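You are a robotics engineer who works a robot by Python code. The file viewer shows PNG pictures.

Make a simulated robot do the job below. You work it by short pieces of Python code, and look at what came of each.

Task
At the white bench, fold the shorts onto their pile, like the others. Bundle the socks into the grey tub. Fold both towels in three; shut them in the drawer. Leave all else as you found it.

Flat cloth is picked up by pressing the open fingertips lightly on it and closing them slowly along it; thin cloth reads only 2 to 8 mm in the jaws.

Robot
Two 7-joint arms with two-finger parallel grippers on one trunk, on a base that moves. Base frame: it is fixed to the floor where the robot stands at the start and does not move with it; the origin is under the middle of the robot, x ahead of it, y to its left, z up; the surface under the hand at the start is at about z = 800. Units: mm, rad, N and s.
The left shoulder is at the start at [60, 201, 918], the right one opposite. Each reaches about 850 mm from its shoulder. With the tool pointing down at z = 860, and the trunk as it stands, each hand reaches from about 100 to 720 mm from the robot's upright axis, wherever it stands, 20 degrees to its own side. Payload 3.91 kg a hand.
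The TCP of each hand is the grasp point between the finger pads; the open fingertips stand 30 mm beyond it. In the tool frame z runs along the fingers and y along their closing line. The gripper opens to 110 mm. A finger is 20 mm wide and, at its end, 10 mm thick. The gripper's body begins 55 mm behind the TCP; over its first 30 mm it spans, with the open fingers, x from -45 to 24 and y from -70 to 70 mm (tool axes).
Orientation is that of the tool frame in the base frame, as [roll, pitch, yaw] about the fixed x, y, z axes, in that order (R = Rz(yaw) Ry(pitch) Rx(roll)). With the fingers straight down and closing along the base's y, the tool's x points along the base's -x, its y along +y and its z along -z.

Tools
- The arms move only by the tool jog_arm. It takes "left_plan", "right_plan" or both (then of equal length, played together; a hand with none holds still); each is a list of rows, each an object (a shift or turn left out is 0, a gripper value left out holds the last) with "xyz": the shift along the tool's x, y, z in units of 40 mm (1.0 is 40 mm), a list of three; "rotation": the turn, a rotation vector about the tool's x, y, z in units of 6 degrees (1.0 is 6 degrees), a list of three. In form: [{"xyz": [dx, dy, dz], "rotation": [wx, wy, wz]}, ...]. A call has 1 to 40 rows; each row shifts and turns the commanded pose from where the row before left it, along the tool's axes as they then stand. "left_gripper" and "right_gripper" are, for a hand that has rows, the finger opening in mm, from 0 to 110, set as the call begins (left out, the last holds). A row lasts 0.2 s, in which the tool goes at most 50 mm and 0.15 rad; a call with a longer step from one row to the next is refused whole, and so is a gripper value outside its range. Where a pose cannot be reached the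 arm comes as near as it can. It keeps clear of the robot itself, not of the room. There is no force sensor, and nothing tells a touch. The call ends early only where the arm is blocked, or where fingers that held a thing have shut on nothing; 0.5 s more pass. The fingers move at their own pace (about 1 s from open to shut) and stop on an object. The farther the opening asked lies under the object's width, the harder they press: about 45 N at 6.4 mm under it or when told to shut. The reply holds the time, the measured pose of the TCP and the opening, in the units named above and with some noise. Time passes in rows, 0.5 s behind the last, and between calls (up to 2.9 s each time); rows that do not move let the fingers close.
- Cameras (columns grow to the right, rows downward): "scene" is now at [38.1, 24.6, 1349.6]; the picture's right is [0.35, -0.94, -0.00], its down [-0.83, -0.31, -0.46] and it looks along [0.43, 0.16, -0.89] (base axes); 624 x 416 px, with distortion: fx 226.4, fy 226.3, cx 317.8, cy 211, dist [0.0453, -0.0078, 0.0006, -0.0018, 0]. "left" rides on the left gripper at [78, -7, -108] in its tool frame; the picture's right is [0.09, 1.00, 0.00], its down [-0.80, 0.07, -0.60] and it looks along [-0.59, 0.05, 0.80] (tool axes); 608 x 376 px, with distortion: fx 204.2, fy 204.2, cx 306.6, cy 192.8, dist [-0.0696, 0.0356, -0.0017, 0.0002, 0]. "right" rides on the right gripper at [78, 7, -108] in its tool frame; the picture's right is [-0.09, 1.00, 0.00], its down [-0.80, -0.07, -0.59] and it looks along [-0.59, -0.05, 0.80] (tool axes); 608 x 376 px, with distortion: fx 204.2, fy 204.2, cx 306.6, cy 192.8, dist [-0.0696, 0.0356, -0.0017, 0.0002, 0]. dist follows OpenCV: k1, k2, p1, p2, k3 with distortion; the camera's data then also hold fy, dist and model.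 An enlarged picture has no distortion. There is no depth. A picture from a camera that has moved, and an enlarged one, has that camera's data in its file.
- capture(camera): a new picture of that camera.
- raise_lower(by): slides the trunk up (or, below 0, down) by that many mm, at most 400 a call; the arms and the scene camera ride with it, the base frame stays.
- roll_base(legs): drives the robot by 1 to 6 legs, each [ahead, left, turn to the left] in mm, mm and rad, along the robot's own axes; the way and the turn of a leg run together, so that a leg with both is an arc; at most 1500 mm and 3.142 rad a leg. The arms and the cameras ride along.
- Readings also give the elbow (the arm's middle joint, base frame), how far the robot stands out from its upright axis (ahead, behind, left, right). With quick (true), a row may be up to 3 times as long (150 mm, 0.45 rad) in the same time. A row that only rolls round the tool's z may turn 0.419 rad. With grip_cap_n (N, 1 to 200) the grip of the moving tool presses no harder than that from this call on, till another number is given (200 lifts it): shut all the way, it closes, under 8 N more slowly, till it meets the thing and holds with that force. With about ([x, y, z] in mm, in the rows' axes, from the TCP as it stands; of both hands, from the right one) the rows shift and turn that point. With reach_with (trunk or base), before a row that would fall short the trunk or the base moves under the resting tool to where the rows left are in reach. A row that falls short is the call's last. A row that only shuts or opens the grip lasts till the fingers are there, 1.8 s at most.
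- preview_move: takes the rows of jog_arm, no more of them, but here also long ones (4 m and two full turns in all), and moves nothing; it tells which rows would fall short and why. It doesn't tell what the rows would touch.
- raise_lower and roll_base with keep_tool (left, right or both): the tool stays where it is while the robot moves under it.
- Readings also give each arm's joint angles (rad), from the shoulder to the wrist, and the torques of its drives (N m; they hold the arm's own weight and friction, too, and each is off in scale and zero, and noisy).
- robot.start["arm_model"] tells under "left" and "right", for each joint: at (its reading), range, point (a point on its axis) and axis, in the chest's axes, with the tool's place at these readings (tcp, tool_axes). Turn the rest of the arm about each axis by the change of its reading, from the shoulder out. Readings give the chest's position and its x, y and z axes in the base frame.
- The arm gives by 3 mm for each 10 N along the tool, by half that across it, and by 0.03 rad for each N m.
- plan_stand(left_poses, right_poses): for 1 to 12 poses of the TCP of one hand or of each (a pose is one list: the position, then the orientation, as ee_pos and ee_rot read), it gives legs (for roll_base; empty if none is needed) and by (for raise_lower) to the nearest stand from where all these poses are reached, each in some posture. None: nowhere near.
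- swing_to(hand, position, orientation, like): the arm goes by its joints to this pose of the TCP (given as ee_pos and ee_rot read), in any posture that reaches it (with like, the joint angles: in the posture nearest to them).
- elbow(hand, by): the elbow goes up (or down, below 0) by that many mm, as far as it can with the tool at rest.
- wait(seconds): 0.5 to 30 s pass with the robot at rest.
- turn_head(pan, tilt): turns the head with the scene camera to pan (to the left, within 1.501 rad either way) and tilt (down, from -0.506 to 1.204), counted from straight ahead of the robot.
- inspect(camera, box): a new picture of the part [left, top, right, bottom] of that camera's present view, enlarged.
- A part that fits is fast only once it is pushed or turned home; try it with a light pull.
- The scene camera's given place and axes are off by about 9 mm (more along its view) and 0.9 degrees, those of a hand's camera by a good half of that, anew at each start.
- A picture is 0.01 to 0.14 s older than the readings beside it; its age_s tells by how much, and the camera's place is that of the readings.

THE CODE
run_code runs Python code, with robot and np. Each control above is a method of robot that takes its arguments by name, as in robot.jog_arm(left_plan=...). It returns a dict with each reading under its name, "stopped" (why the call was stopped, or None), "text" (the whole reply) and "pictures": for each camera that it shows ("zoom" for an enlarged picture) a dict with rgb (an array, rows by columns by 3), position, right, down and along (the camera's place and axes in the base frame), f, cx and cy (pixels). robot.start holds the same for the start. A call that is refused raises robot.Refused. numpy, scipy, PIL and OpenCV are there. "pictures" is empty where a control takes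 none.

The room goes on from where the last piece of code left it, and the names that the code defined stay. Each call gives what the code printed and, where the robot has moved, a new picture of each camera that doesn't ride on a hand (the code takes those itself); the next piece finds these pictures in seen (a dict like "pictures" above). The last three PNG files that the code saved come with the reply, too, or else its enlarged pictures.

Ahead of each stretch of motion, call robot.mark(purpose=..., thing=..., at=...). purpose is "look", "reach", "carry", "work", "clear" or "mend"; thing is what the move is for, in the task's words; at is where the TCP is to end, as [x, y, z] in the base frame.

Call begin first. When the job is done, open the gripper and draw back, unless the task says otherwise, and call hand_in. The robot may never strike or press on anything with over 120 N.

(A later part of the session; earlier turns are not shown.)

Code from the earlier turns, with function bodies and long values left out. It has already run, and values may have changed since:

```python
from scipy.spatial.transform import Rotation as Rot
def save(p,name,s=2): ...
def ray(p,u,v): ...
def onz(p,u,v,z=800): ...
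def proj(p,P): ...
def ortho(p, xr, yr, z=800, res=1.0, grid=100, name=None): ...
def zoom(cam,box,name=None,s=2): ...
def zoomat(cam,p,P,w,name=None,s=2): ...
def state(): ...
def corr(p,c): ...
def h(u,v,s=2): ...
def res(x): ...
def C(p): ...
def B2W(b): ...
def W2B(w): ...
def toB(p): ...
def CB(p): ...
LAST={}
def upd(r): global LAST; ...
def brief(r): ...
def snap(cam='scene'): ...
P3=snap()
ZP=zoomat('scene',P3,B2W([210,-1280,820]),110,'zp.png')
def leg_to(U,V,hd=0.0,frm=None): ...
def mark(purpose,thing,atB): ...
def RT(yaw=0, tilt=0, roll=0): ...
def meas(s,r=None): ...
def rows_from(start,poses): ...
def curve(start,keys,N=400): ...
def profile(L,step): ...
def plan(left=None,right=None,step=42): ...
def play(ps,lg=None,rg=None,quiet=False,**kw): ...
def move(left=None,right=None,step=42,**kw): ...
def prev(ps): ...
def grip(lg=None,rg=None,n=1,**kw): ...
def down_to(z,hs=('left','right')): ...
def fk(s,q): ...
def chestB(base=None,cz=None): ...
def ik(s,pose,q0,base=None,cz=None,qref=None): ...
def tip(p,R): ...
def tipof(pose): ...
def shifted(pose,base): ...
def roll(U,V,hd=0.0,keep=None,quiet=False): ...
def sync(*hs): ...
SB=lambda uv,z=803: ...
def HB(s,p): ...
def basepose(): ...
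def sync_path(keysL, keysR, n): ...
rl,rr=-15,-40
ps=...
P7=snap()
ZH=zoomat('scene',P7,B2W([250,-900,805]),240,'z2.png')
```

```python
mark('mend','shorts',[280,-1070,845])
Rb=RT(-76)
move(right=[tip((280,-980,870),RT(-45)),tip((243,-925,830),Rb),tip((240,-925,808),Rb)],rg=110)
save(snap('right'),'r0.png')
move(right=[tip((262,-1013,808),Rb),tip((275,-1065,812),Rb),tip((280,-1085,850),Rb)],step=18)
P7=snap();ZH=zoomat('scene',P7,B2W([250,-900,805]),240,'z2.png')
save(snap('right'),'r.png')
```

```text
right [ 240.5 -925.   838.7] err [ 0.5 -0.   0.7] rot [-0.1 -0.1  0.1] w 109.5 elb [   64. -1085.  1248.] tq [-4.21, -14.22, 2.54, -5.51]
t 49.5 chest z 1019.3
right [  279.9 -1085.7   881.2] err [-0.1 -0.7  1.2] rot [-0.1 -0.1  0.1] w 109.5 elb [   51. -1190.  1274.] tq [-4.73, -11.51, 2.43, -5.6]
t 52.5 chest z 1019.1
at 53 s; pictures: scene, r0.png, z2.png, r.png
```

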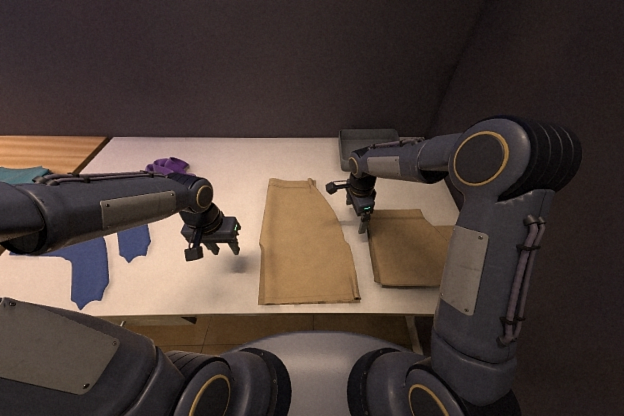

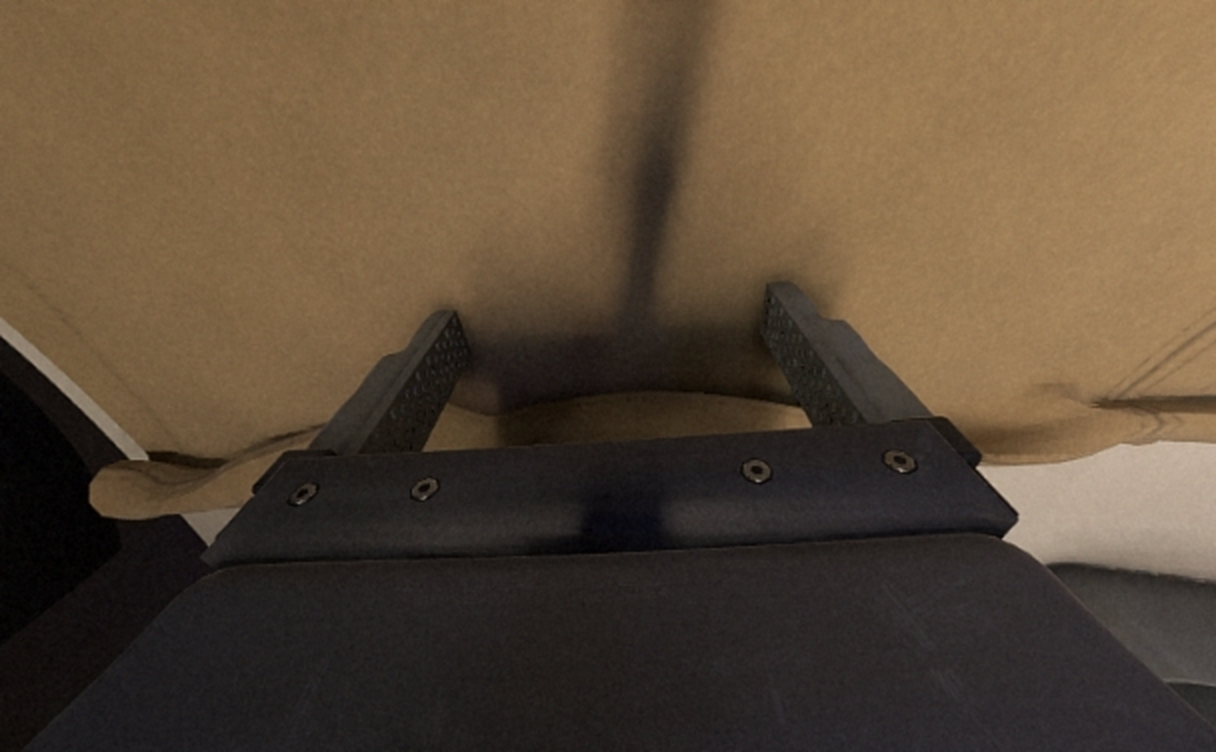

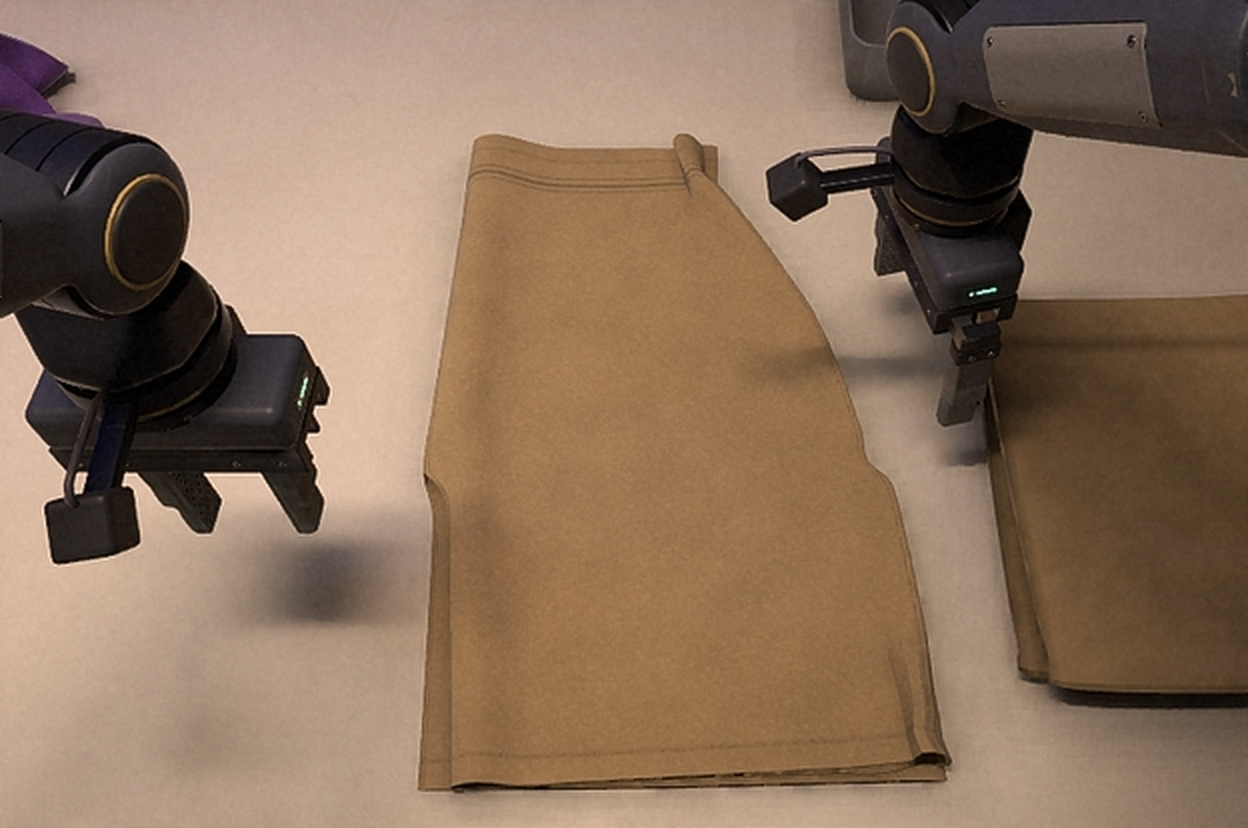

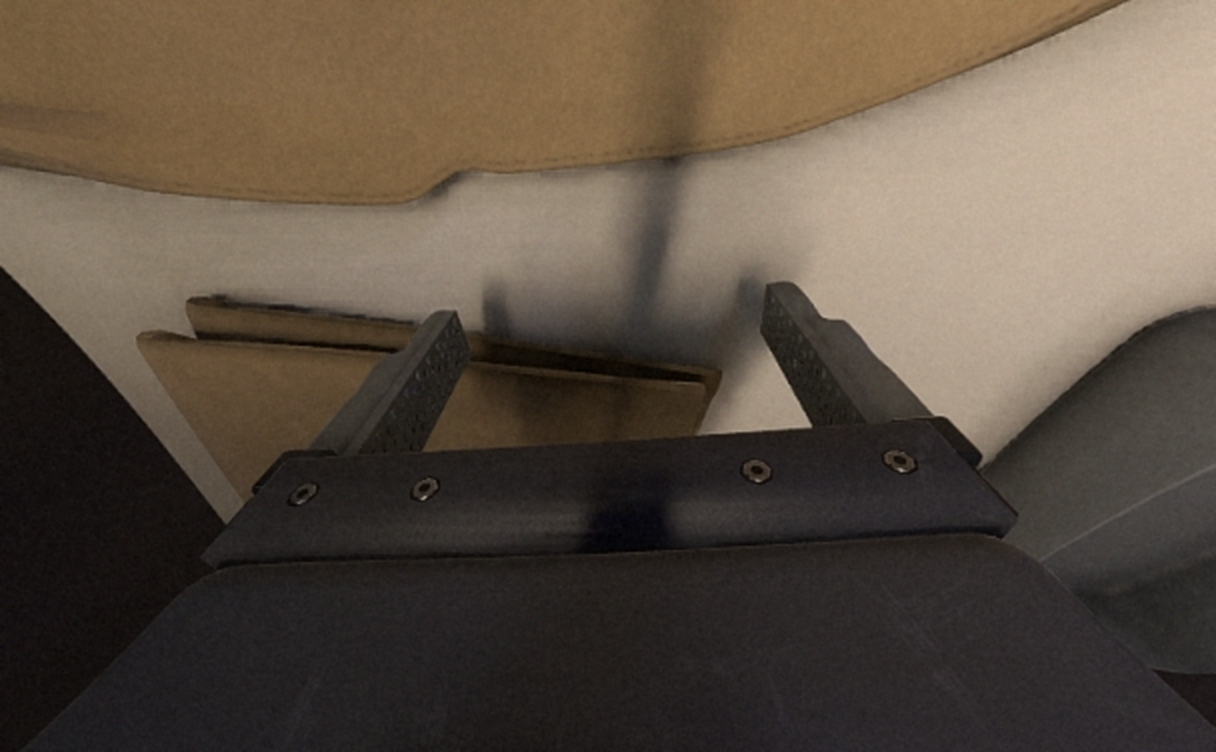

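```python
def tri(obs):
    A=np.zeros((3,3));b=np.zeros(3)
    for p,uv in obs:
        r=ray(p,*uv); M=np.eye(3)-np.outer(r,r); A+=M; b+=M@p['position']
    X=np.linalg.solve(A,b)
    return X.round(1),[round(float(np.linalg.norm(np.cross(X-p['position'],ray(p,*uv)))),1) for p,uv in obs]
HRp=HB('right',snap('right'))
print('pile NL',tri([(CB(ZP),h(693,718)),(CB(ZH),h(1052,685)),(HRp,h(139,338))]))
print('pile FL',tri([(CB(ZP),h(215,408)),(HRp,h(712,386))]))
for n,uv in[('NR',(1128,420)),('wbR',(520,245)),('hemR',(778,232)),('FL',(215,408)),('NL',(693,718))]:
    print(n,[onz(CB(ZP),*h(*uv),z).round() for z in (820,830)])
ortho(CB(ZH),(-20,540),(-1200,-700),z=806,res=0.6,grid=50,name='a.png');
print('bench right edge',onz(CB(ZP),*h(1248,442),801),onz(CB(ZP),*h(380,0),801))
print('wall foot',onz(CB(P3),*h(715,510),60),onz(CB(P3),*h(1120,815),60))
```

```text
pile NL (array([   70.4, -1139.6,   824.8]), [2.4, 2.6, 2.2])
pile FL (array([  339.4, -1135.5,   819.7]), [2.8, 2.8])
NR [array([   73., -1418.,   820.]), array([   67., -1405.,   830.])]
wbR [array([  340., -1327.,   820.]), array([  330., -1315.,   830.])]
hemR [array([  267., -1424.,   820.]), array([  257., -1411.,   830.])]
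FL [array([  340., -1139.,   820.]), array([  329., -1130.,   830.])]
NL [array([   75., -1143.,   820.]), array([   69., -1134.,   830.])]
bench right edge [   40.96941199 -1467.56633975   801.        ] [  583.52534298 -1471.51341034   801.        ]
wall foot [  305.23783323 -1541.28638289    60.        ] [ -891.70181398 -1561.126175      60.        ]
at 53 s; pictures: a.png
```

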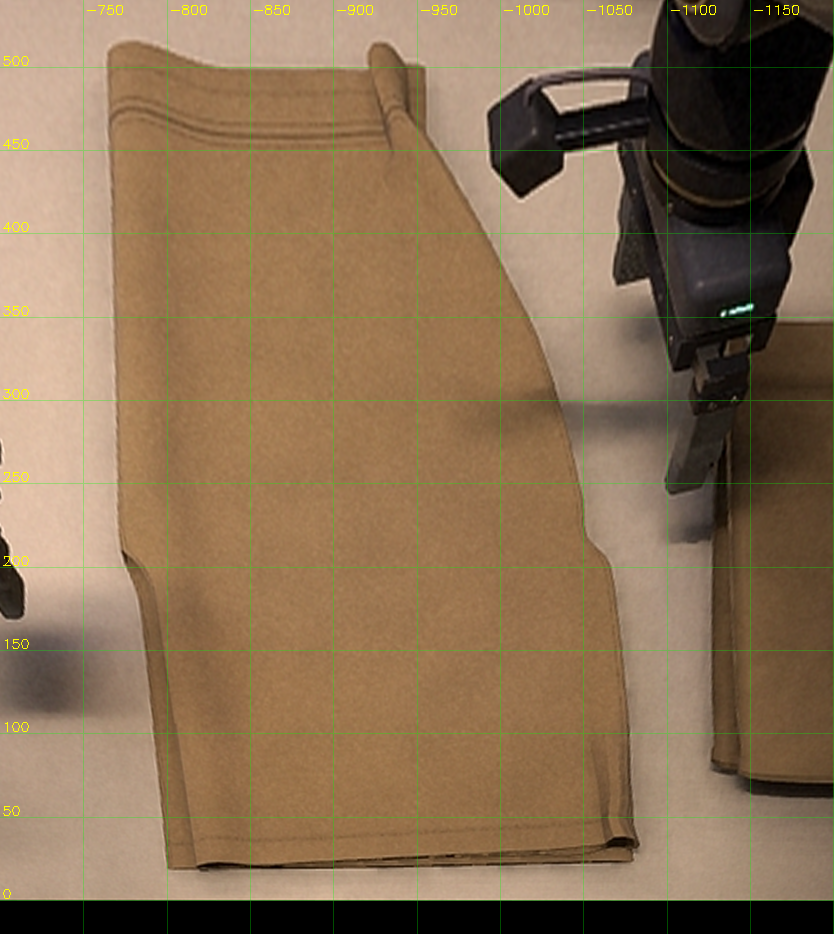

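```python
def RY(yaw,fwd=0,right=0):
    # vertical hand at yaw, then leaned so that the fingers point forward (+U) by fwd and to the right (-V) by right
    return Rot.from_euler('x',-right,degrees=True).as_matrix()@Rot.from_euler('y',-fwd,degrees=True).as_matrix()@RT(yaw)
print(RY(-90,25,10)[:,2])
R9=RT(-90)
def sh2(pose,base,dz=0):
    p,R=shifted(pose,base); return (p-[0,0,dz],R)
b1=(-275,-985,0)
Ls=[tip((226,-808,850),R9),tip((226,-808,802),R9),tip((300,-850,960),R9)]+[sh2(tip(p,R),b1,120) for p,R in[((370,-1176,1090),RY(-90,25,12)),((230,-1176,980),RY(-90,25,12)),((90,-1176,845),RY(-90,25,10))]]
Rs=[tip((230,-1022,850),R9),tip((230,-1022,802),R9),tip((300,-1064,960),R9)]+[sh2(tip(p,R),b1,120) for p,R in[((370,-1390,1090),RY(-90,25,12)),((230,-1390,980),RY(-90,25,12)),((90,-1390,845),RY(-90,25,10))]]
prev({'left':Ls,'right':Rs});
mark('reach','shorts',[226,-808,832])
move(left=[tip((215,-795,870),RT(-80)),tip((226,-808,830),R9)],right=[tip((240,-1030,850),R9),tip((230,-1022,830),R9)],lg=66,rg=66)
move(left=[tip((226,-808,801.5),R9)],right=[tip((230,-1022,801.5),R9)],step=15)
save(snap('right'),'r.png');save(snap('left'),'l.png')
```

```text
[ 0.42261826 -0.1573787  -0.89253894]
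every row is in reach
left [ 224.8 -808.1  860.9] err [-1.2 -0.1  0.9] rot [0.3 0.1 0.2] w 66.3 elb [  31. -683. 1278.] tq [-5.5, -16.31, 3.7, -5.12]
right [  230.2 -1022.7   860.5] err [ 0.2 -0.7  0.5] rot [ 0.   0.  -0.1] w 66.0 elb [   39. -1145.  1283.] tq [-4.3, -11.88, 2.36, -5.74]
t 56.0 chest z 1019.1
left [ 225.6 -808.2  834.3] err [-0.4 -0.2  2.8] rot [ 0.3 -0.1  0.3] w 66.3 elb [  47. -687. 1267.] tq [-5.27, -14.32, 3.14, -3.46]
right [  230.2 -1022.7   834.7] err [ 0.2 -0.7  3.2] rot [-0.  -0.1 -0.1] w 66.0 elb [   53. -1137.  1272.] tq [-3.76, -8.73, 2.33, -4.31]
t 56.9 chest z 1019.4
at 57 s; pictures: scene, r.png, l.png
```

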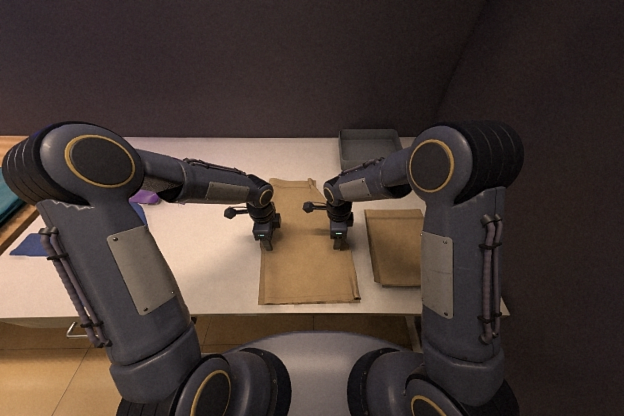

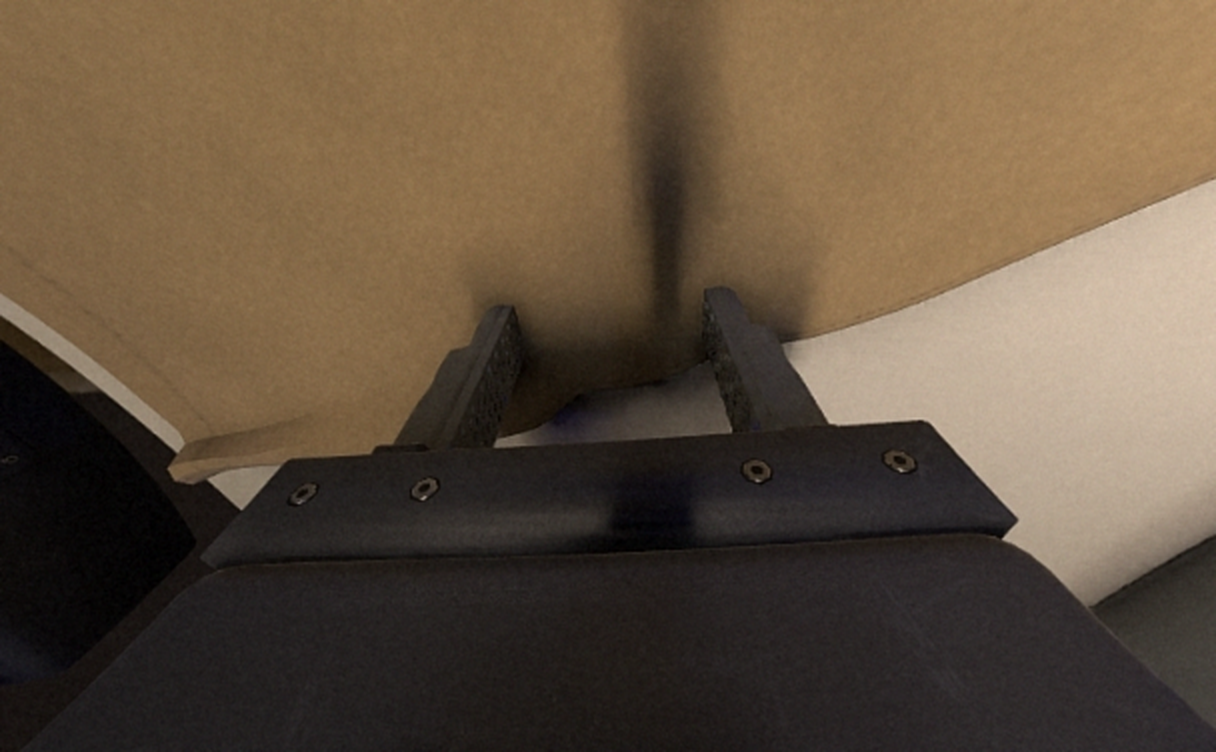

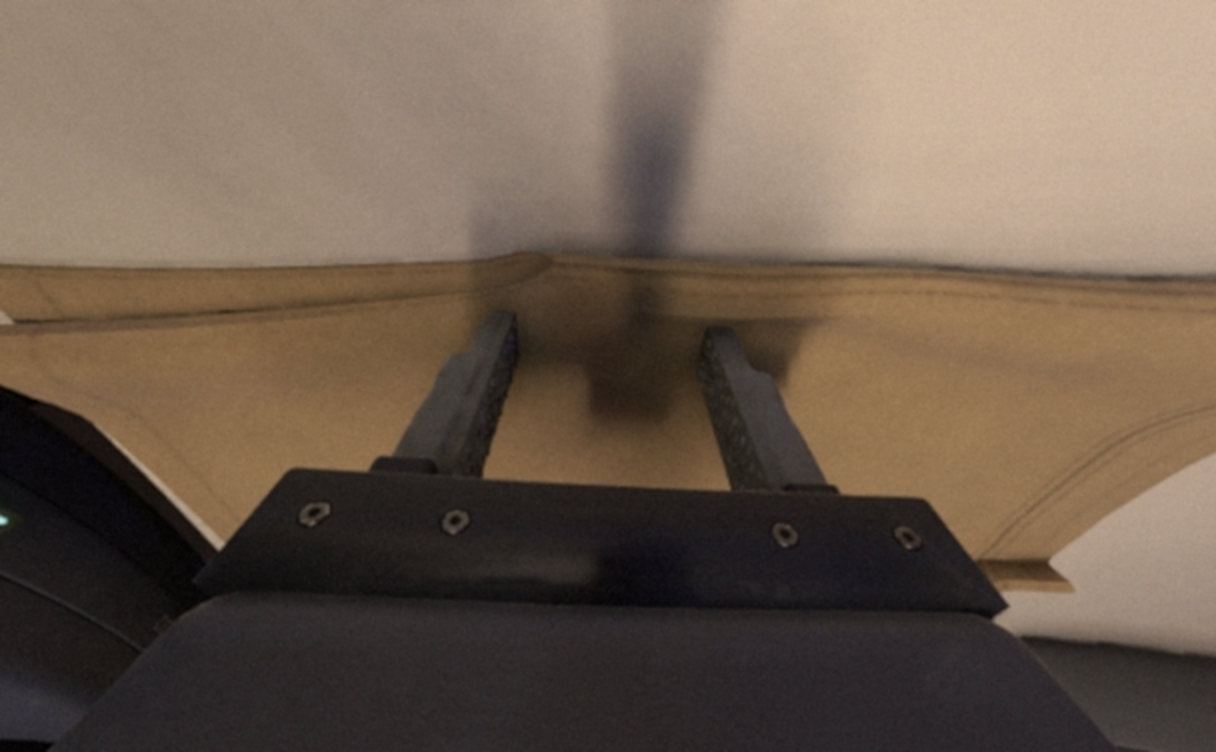

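```python
mark('work','shorts',[226,-808,832])
grip(lg=0,rg=0,n=4,grip_cap_n=7.9)
P7=snap();ZH=zoomat('scene',P7,B2W([250,-900,805]),200,'z2.png')
a=zoom('left',[180,100,430,255],'l.png');a=zoom('right',[180,90,430,245],'r.png')
```

```text
left [ 225.8 -808.5  834.9] err [-0.2 -0.5  3.4] rot [-0.1 -0.4 -0.2] w 14.6 elb [  46. -686. 1267.] tq [-4.29, -13.51, 1.85, -3.31]
right [  231.2 -1022.6   834.9] err [ 1.2 -0.6  3.4] rot [0.1 0.  0. ] w 15.0 elb [   53. -1137.  1271.] tq [-3.1, -8.94, 1.18, -3.64]
t 62.1 chest z 1019.1
at 62 s; pictures: scene, z2.png, l.png, r.png
```

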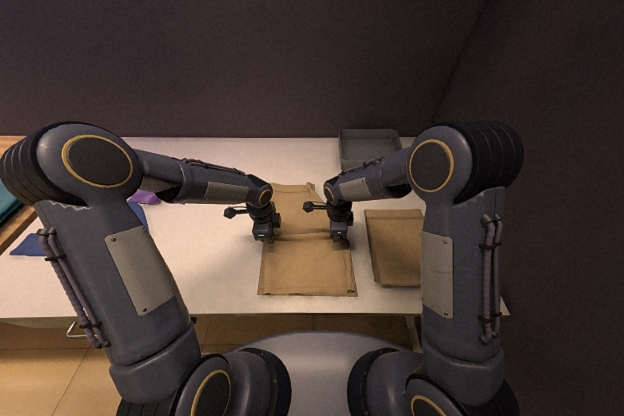

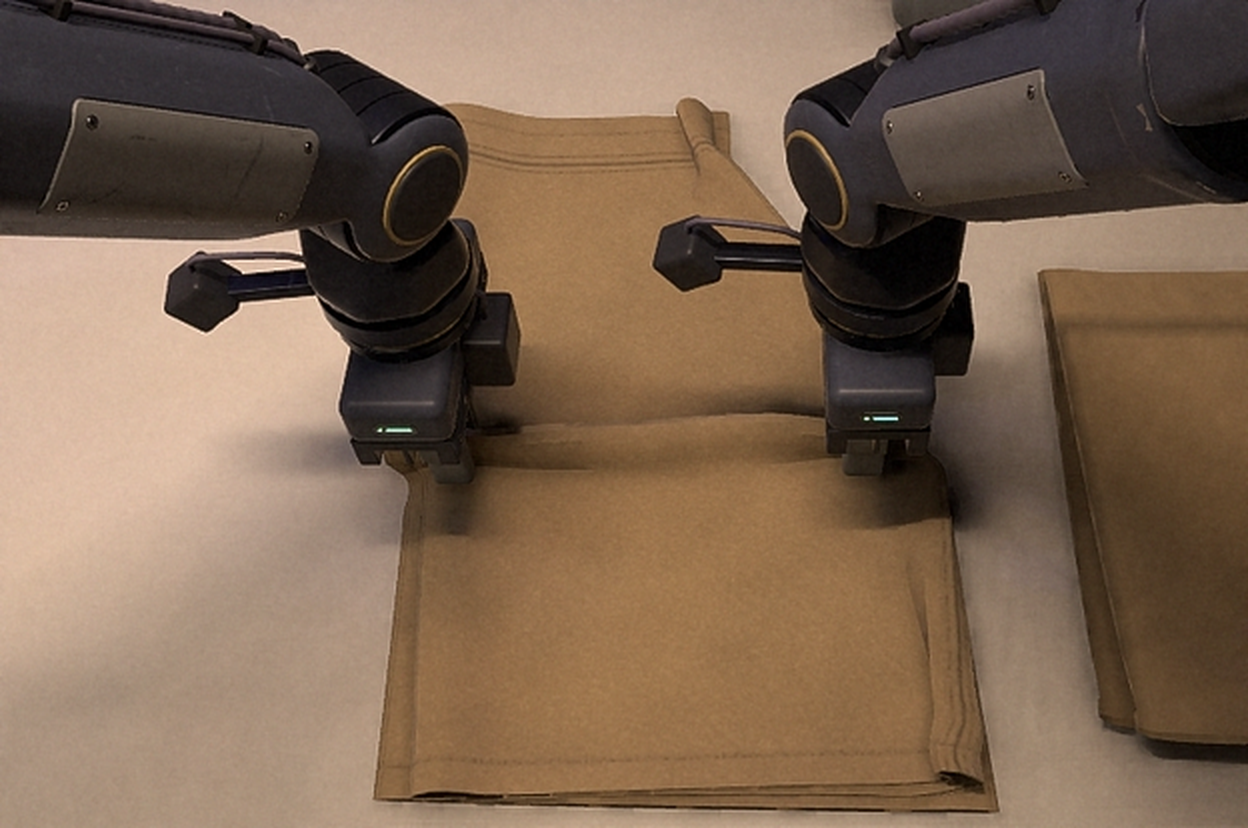

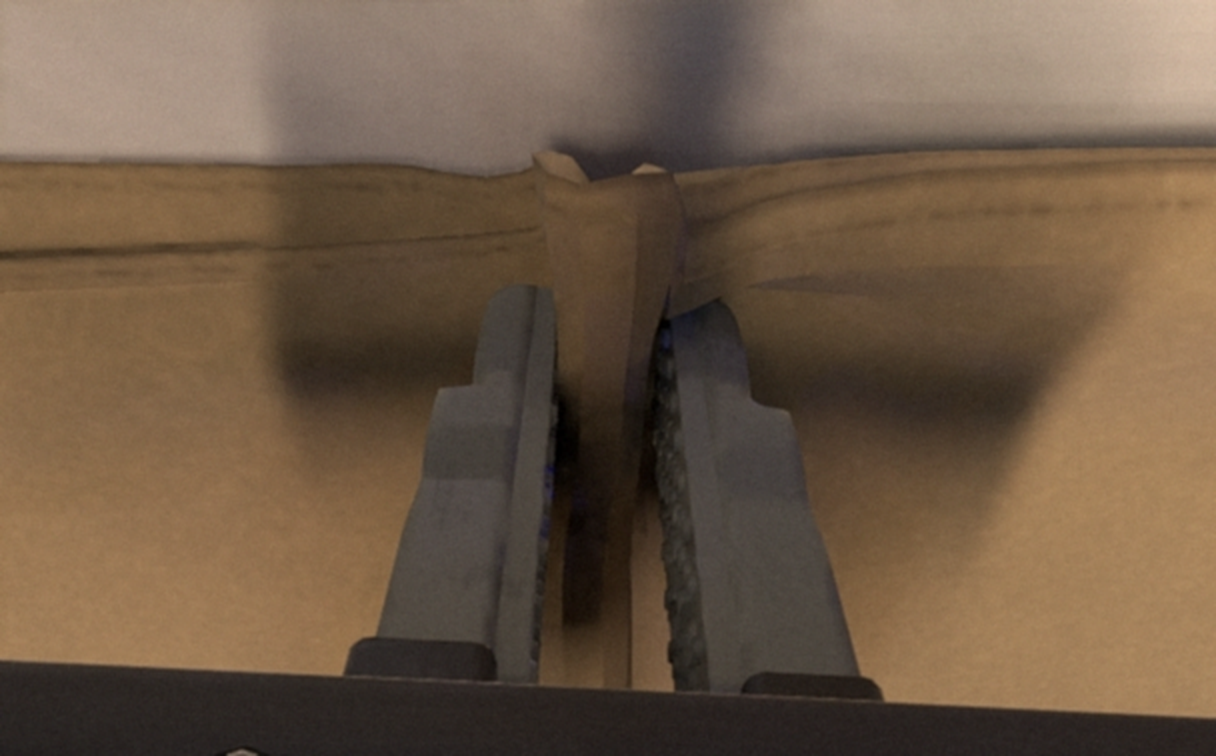

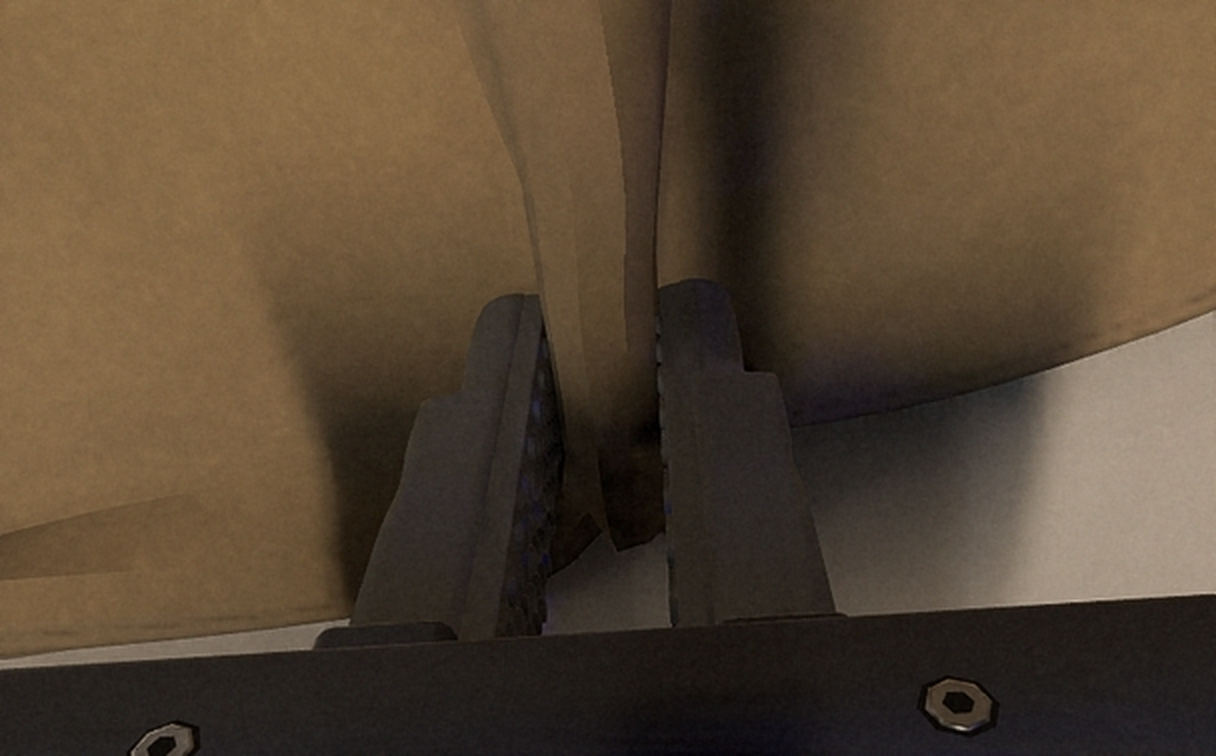

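```python
grip(lg=0,rg=0,n=1,grip_cap_n=45)
mark('carry','shorts',[370,-1176,1110])
move(left=[tip((228,-808,850),R9),tip((250,-812,985),RY(-90,10,4))],right=[tip((232,-1022,850),R9),tip((254,-1026,985),RY(-90,10,4))],step=30)
P7=snap();ZH=zoomat('scene',P7,B2W([250,-900,880]),200,'z2.png')
save(snap('right'),'r.png');save(snap('left'),'l.png')
```

```text
left [ 226.3 -808.9  836.1] err [ 0.3 -0.9  4.6] rot [ 0.1 -0.2 -0.1] w 9.2 elb [  47. -686. 1267.] tq [-4.09, -11.83, 1.0, -2.52]
right [  231.  -1022.7   834.9] err [ 1.  -0.7  3.4] rot [ 0.3 -0.1  0. ] w 9.5 elb [   53. -1138.  1271.] tq [-3.01, -8.87, 1.59, -3.42]
t 63.3 chest z 1019.2
left [ 244.5 -810.5 1015.9] err [-0.3 -0.6  1.4] rot [0.1 0.2 0.2] w 8.2 elb [ -56. -664. 1321.] tq [-4.46, -13.99, 3.61, -8.21]
right [  248.7 -1024.4  1015.7] err [-0.1 -0.5  1.2] rot [ 0.3 -0.  -0.2] w 6.8 elb [  -35. -1168.  1329.] tq [-3.28, -9.43, 1.07, -7.65]
t 65.6 chest z 1019.0
at 67 s; pictures: scene, z2.png, r.png, l.png
```

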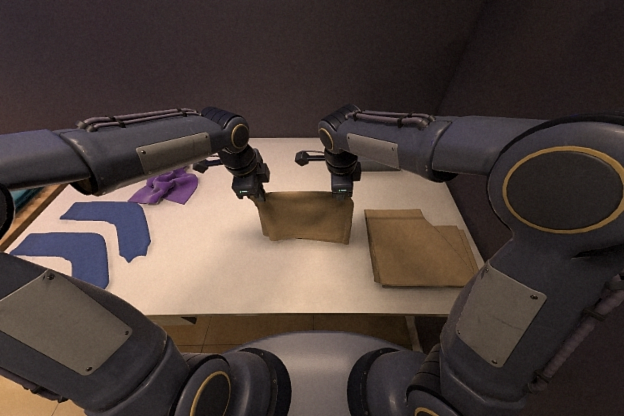

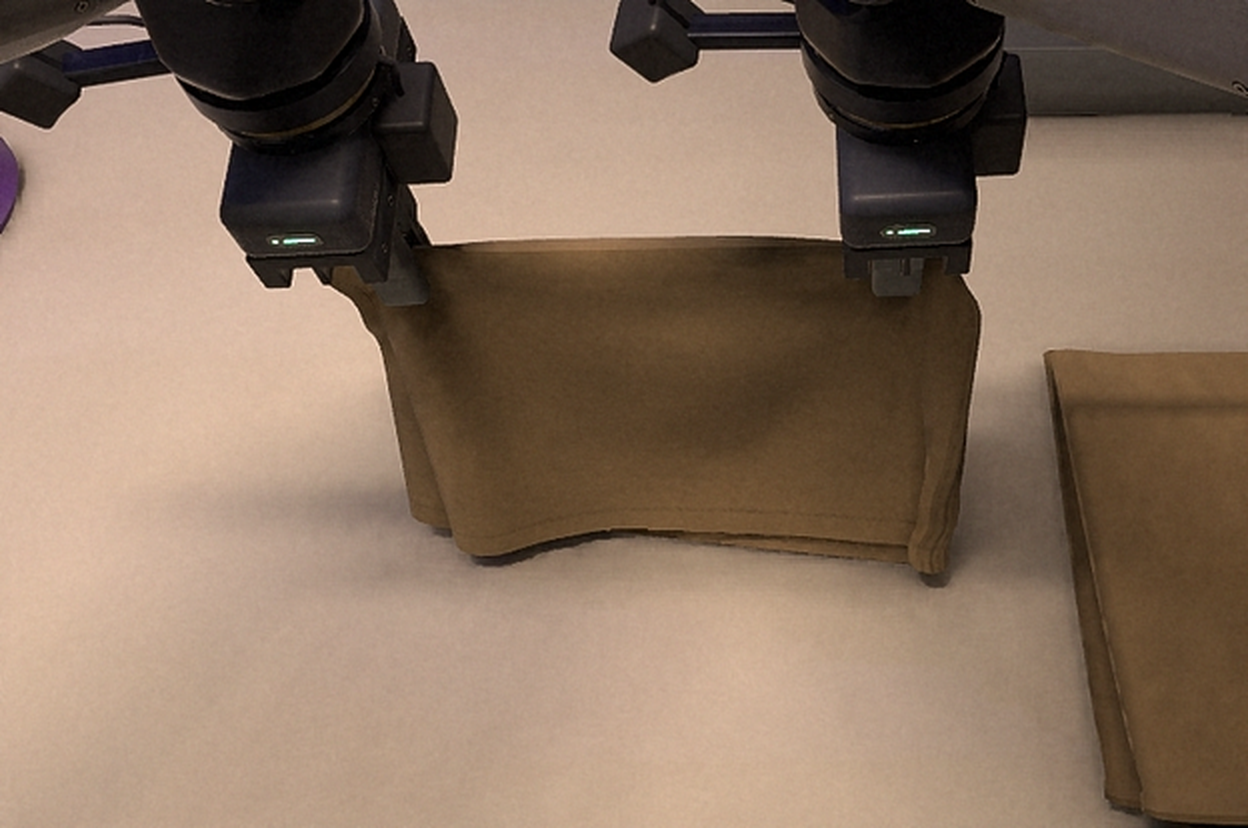

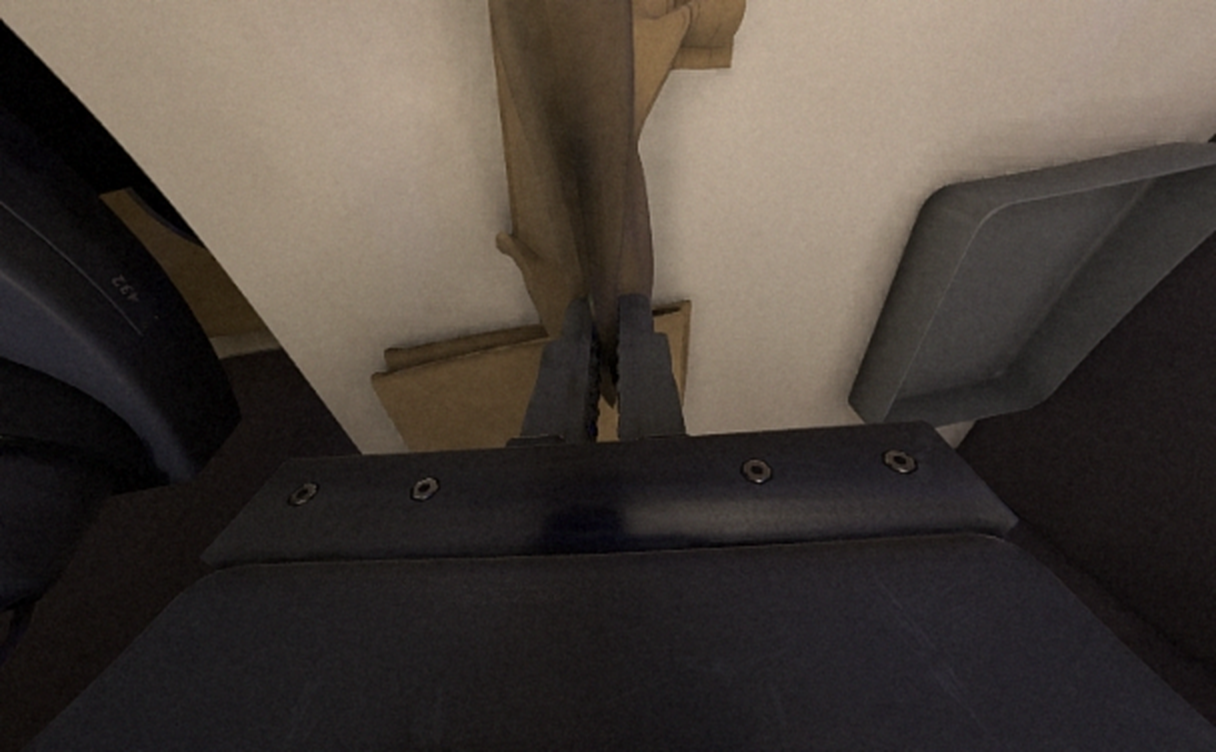

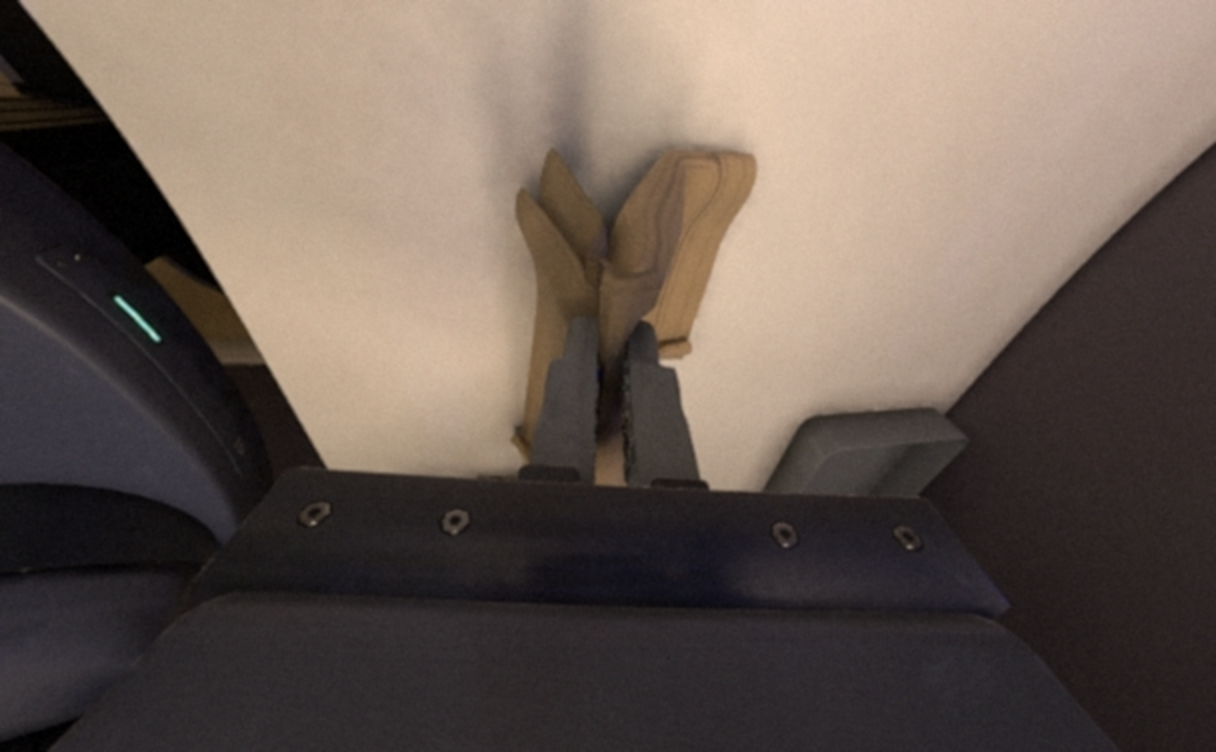

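```python
def trunk(by,keep=None):
    z0=LAST['chest position'][2]
    r=upd(robot.raise_lower(by=by,**({'keep_tool':keep} if keep else {}))); sync(); print('chest z',r['chest position'][2],r['stopped'])
    return r
trunk(110)
KL=[((340,-1000,1095),RY(-90,22,10)),((415,-1160,1075),RY(-90,33,15)),((430,-1175,1055),RY(-90,35,15))]
KD=[((372,-1175,1018),RY(-90,33,14)),((335,-1175,1000),RY(-90,32,13)),((270,-1175,974),RY(-90,30,12)),((200,-1175,925),RY(-90,30,12)),((135,-1175,872),RY(-90,30,12)),((98,-1175,845),RY(-90,30,10))]
off=lambda K:[(np.array(p)+[4,-214,0],R) for p,R in K]
ps=plan([tip(*k) for k in KL+KD],[tip(*k) for k in off(KL+KD)])
print(len(ps['left'])); prev(ps)
for s in ps:
    q=LAST[s+'_joint angles']; out=[]
    for k in ps[s]:
        q,e,pts=ik(s,k,q); out.append((round(e),pts[3].round().tolist()))
    print(s,out[::3])
```

```text
chest z 1128.7 None
22
every row is in reach
left [(0, [-43.0, -668.0, 1428.0]), (0, [11.0, -718.0, 1412.0]), (0, [52.0, -791.0, 1385.0]), (0, [80.0, -879.0, 1330.0]), (0, [61.0, -904.0, 1336.0]), (0, [10.0, -930.0, 1365.0]), (0, [-70.0, -1002.0, 1350.0]), (0, [-132.0, -1042.0, 1320.0])]
right [(0, [-32.0, -1174.0, 1439.0]), (0, [-33.0, -1207.0, 1436.0]), (0, [-21.0, -1235.0, 1426.0]), (0, [10.0, -1271.0, 1397.0]), (0, [-0.0, -1285.0, 1398.0]), (0, [-36.0, -1291.0, 1415.0]), (0, [-5.0, -1301.0, 1394.0]), (0, [19.0, -1337.0, 1355.0])]
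at 69 s; pictures: scene
```

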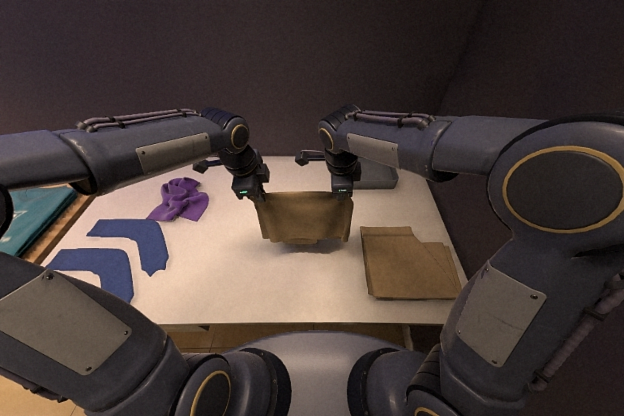

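```python
move([tip(*k) for k in KL],[tip(*k) for k in off(KL)],step=36)
P7=snap();ZH=zoomat('scene',P7,B2W([350,-1280,900]),160,'z2.png')
save(snap('right'),'r.png');save(snap('left'),'l.png')
```

```text
left [  412.2 -1171.7  1081.3] err [-0.6 -3.1  2.6] rot [ 0.1  0.2 -0.1] w 7.8 elb [  83. -903. 1307.] tq [-5.5, -26.11, 2.04, -9.51]
right [  417.3 -1383.8  1081.5] err [ 0.5 -1.1  2.8] rot [ 0.1 -0.3  0.1] w 6.5 elb [   23. -1280.  1383.] tq [-3.24, -13.99, 0.86, -8.57]
t 75.0 chest z 1128.7
at 77 s; pictures: scene, z2.png, r.png, l.png
```

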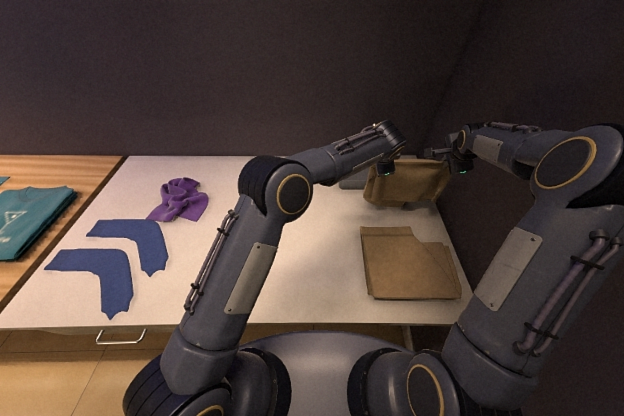

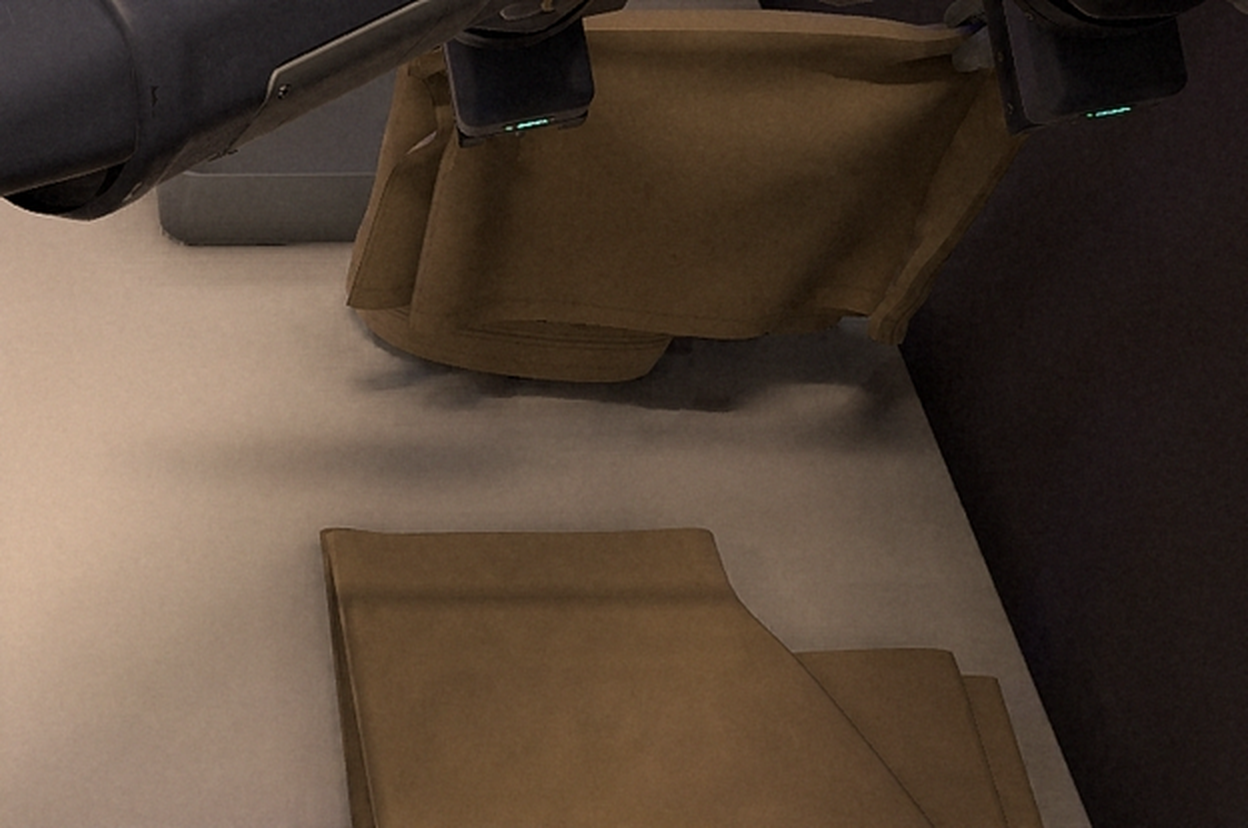

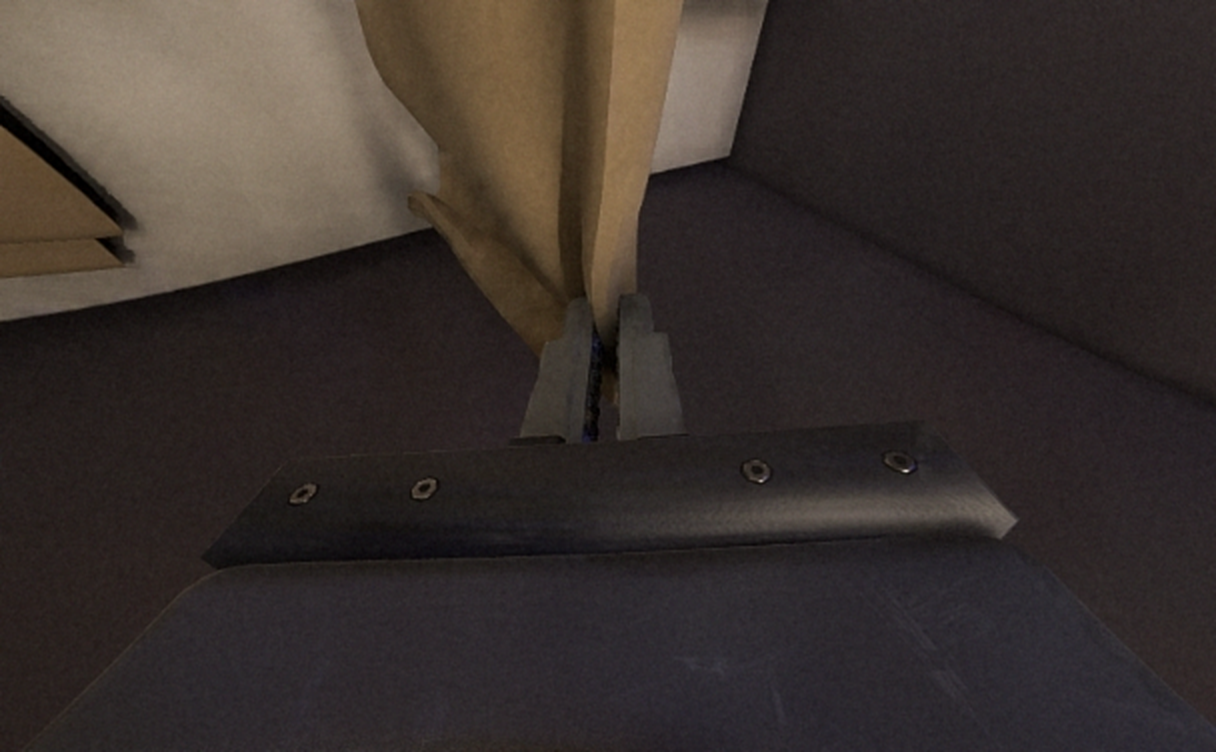

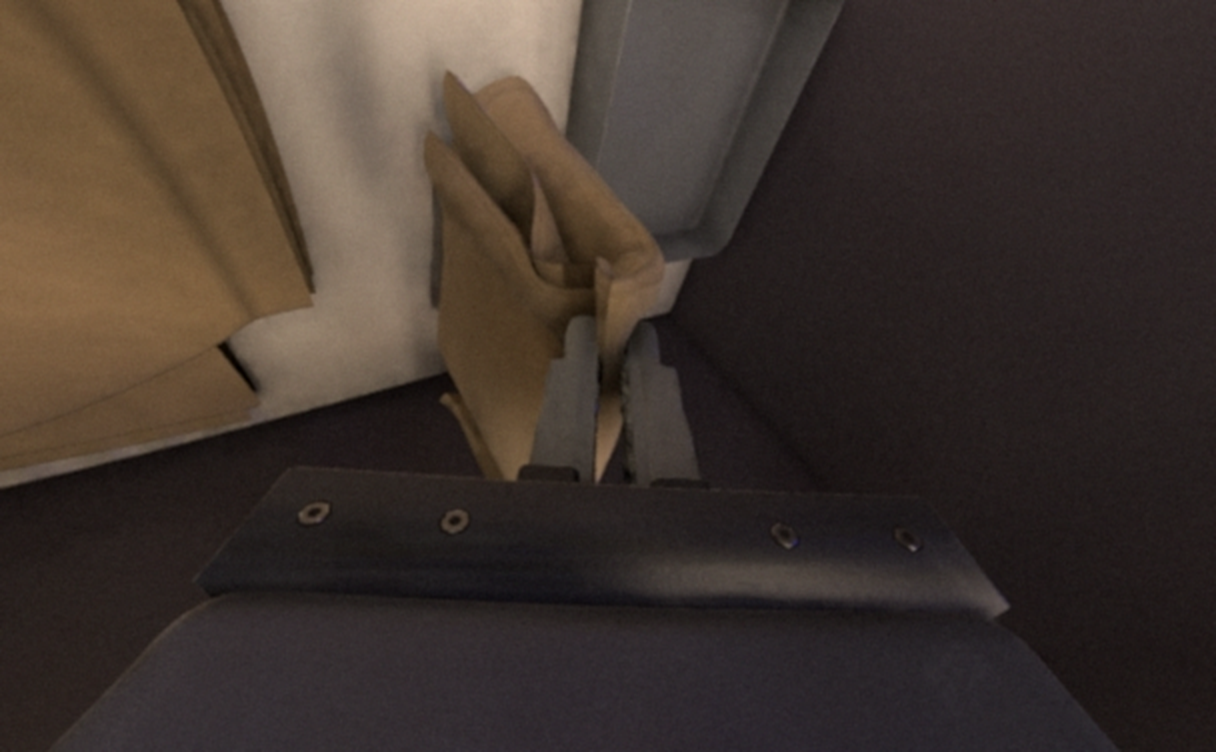

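```python
mark('carry','shorts',[83,-1175,870])
move([tip(*k) for k in KD[:3]],[tip(*k) for k in off(KD[:3])],step=25)
P7=snap();ZH=zoomat('scene',P7,B2W([300,-1280,880]),160,'z2.png')
save(snap('right'),'r.png');save(snap('left'),'l.png')
```

```text
left [  254.3 -1171.7  1001.5] err [-0.7 -2.1  2.1] rot [ 0.  -0.1 -0.3] w 7.8 elb [  15. -923. 1364.] tq [-4.24, -21.54, 0.87, -7.2]
right [  259.9 -1385.   1002.1] err [ 0.9 -1.4  2.7] rot [-0.1 -0.2  0.2] w 6.5 elb [  -38. -1289.  1416.] tq [-2.5, -9.51, 1.11, -6.74]
t 79.3 chest z 1128.7
at 80 s; pictures: scene, z2.png, r.png, l.png
```

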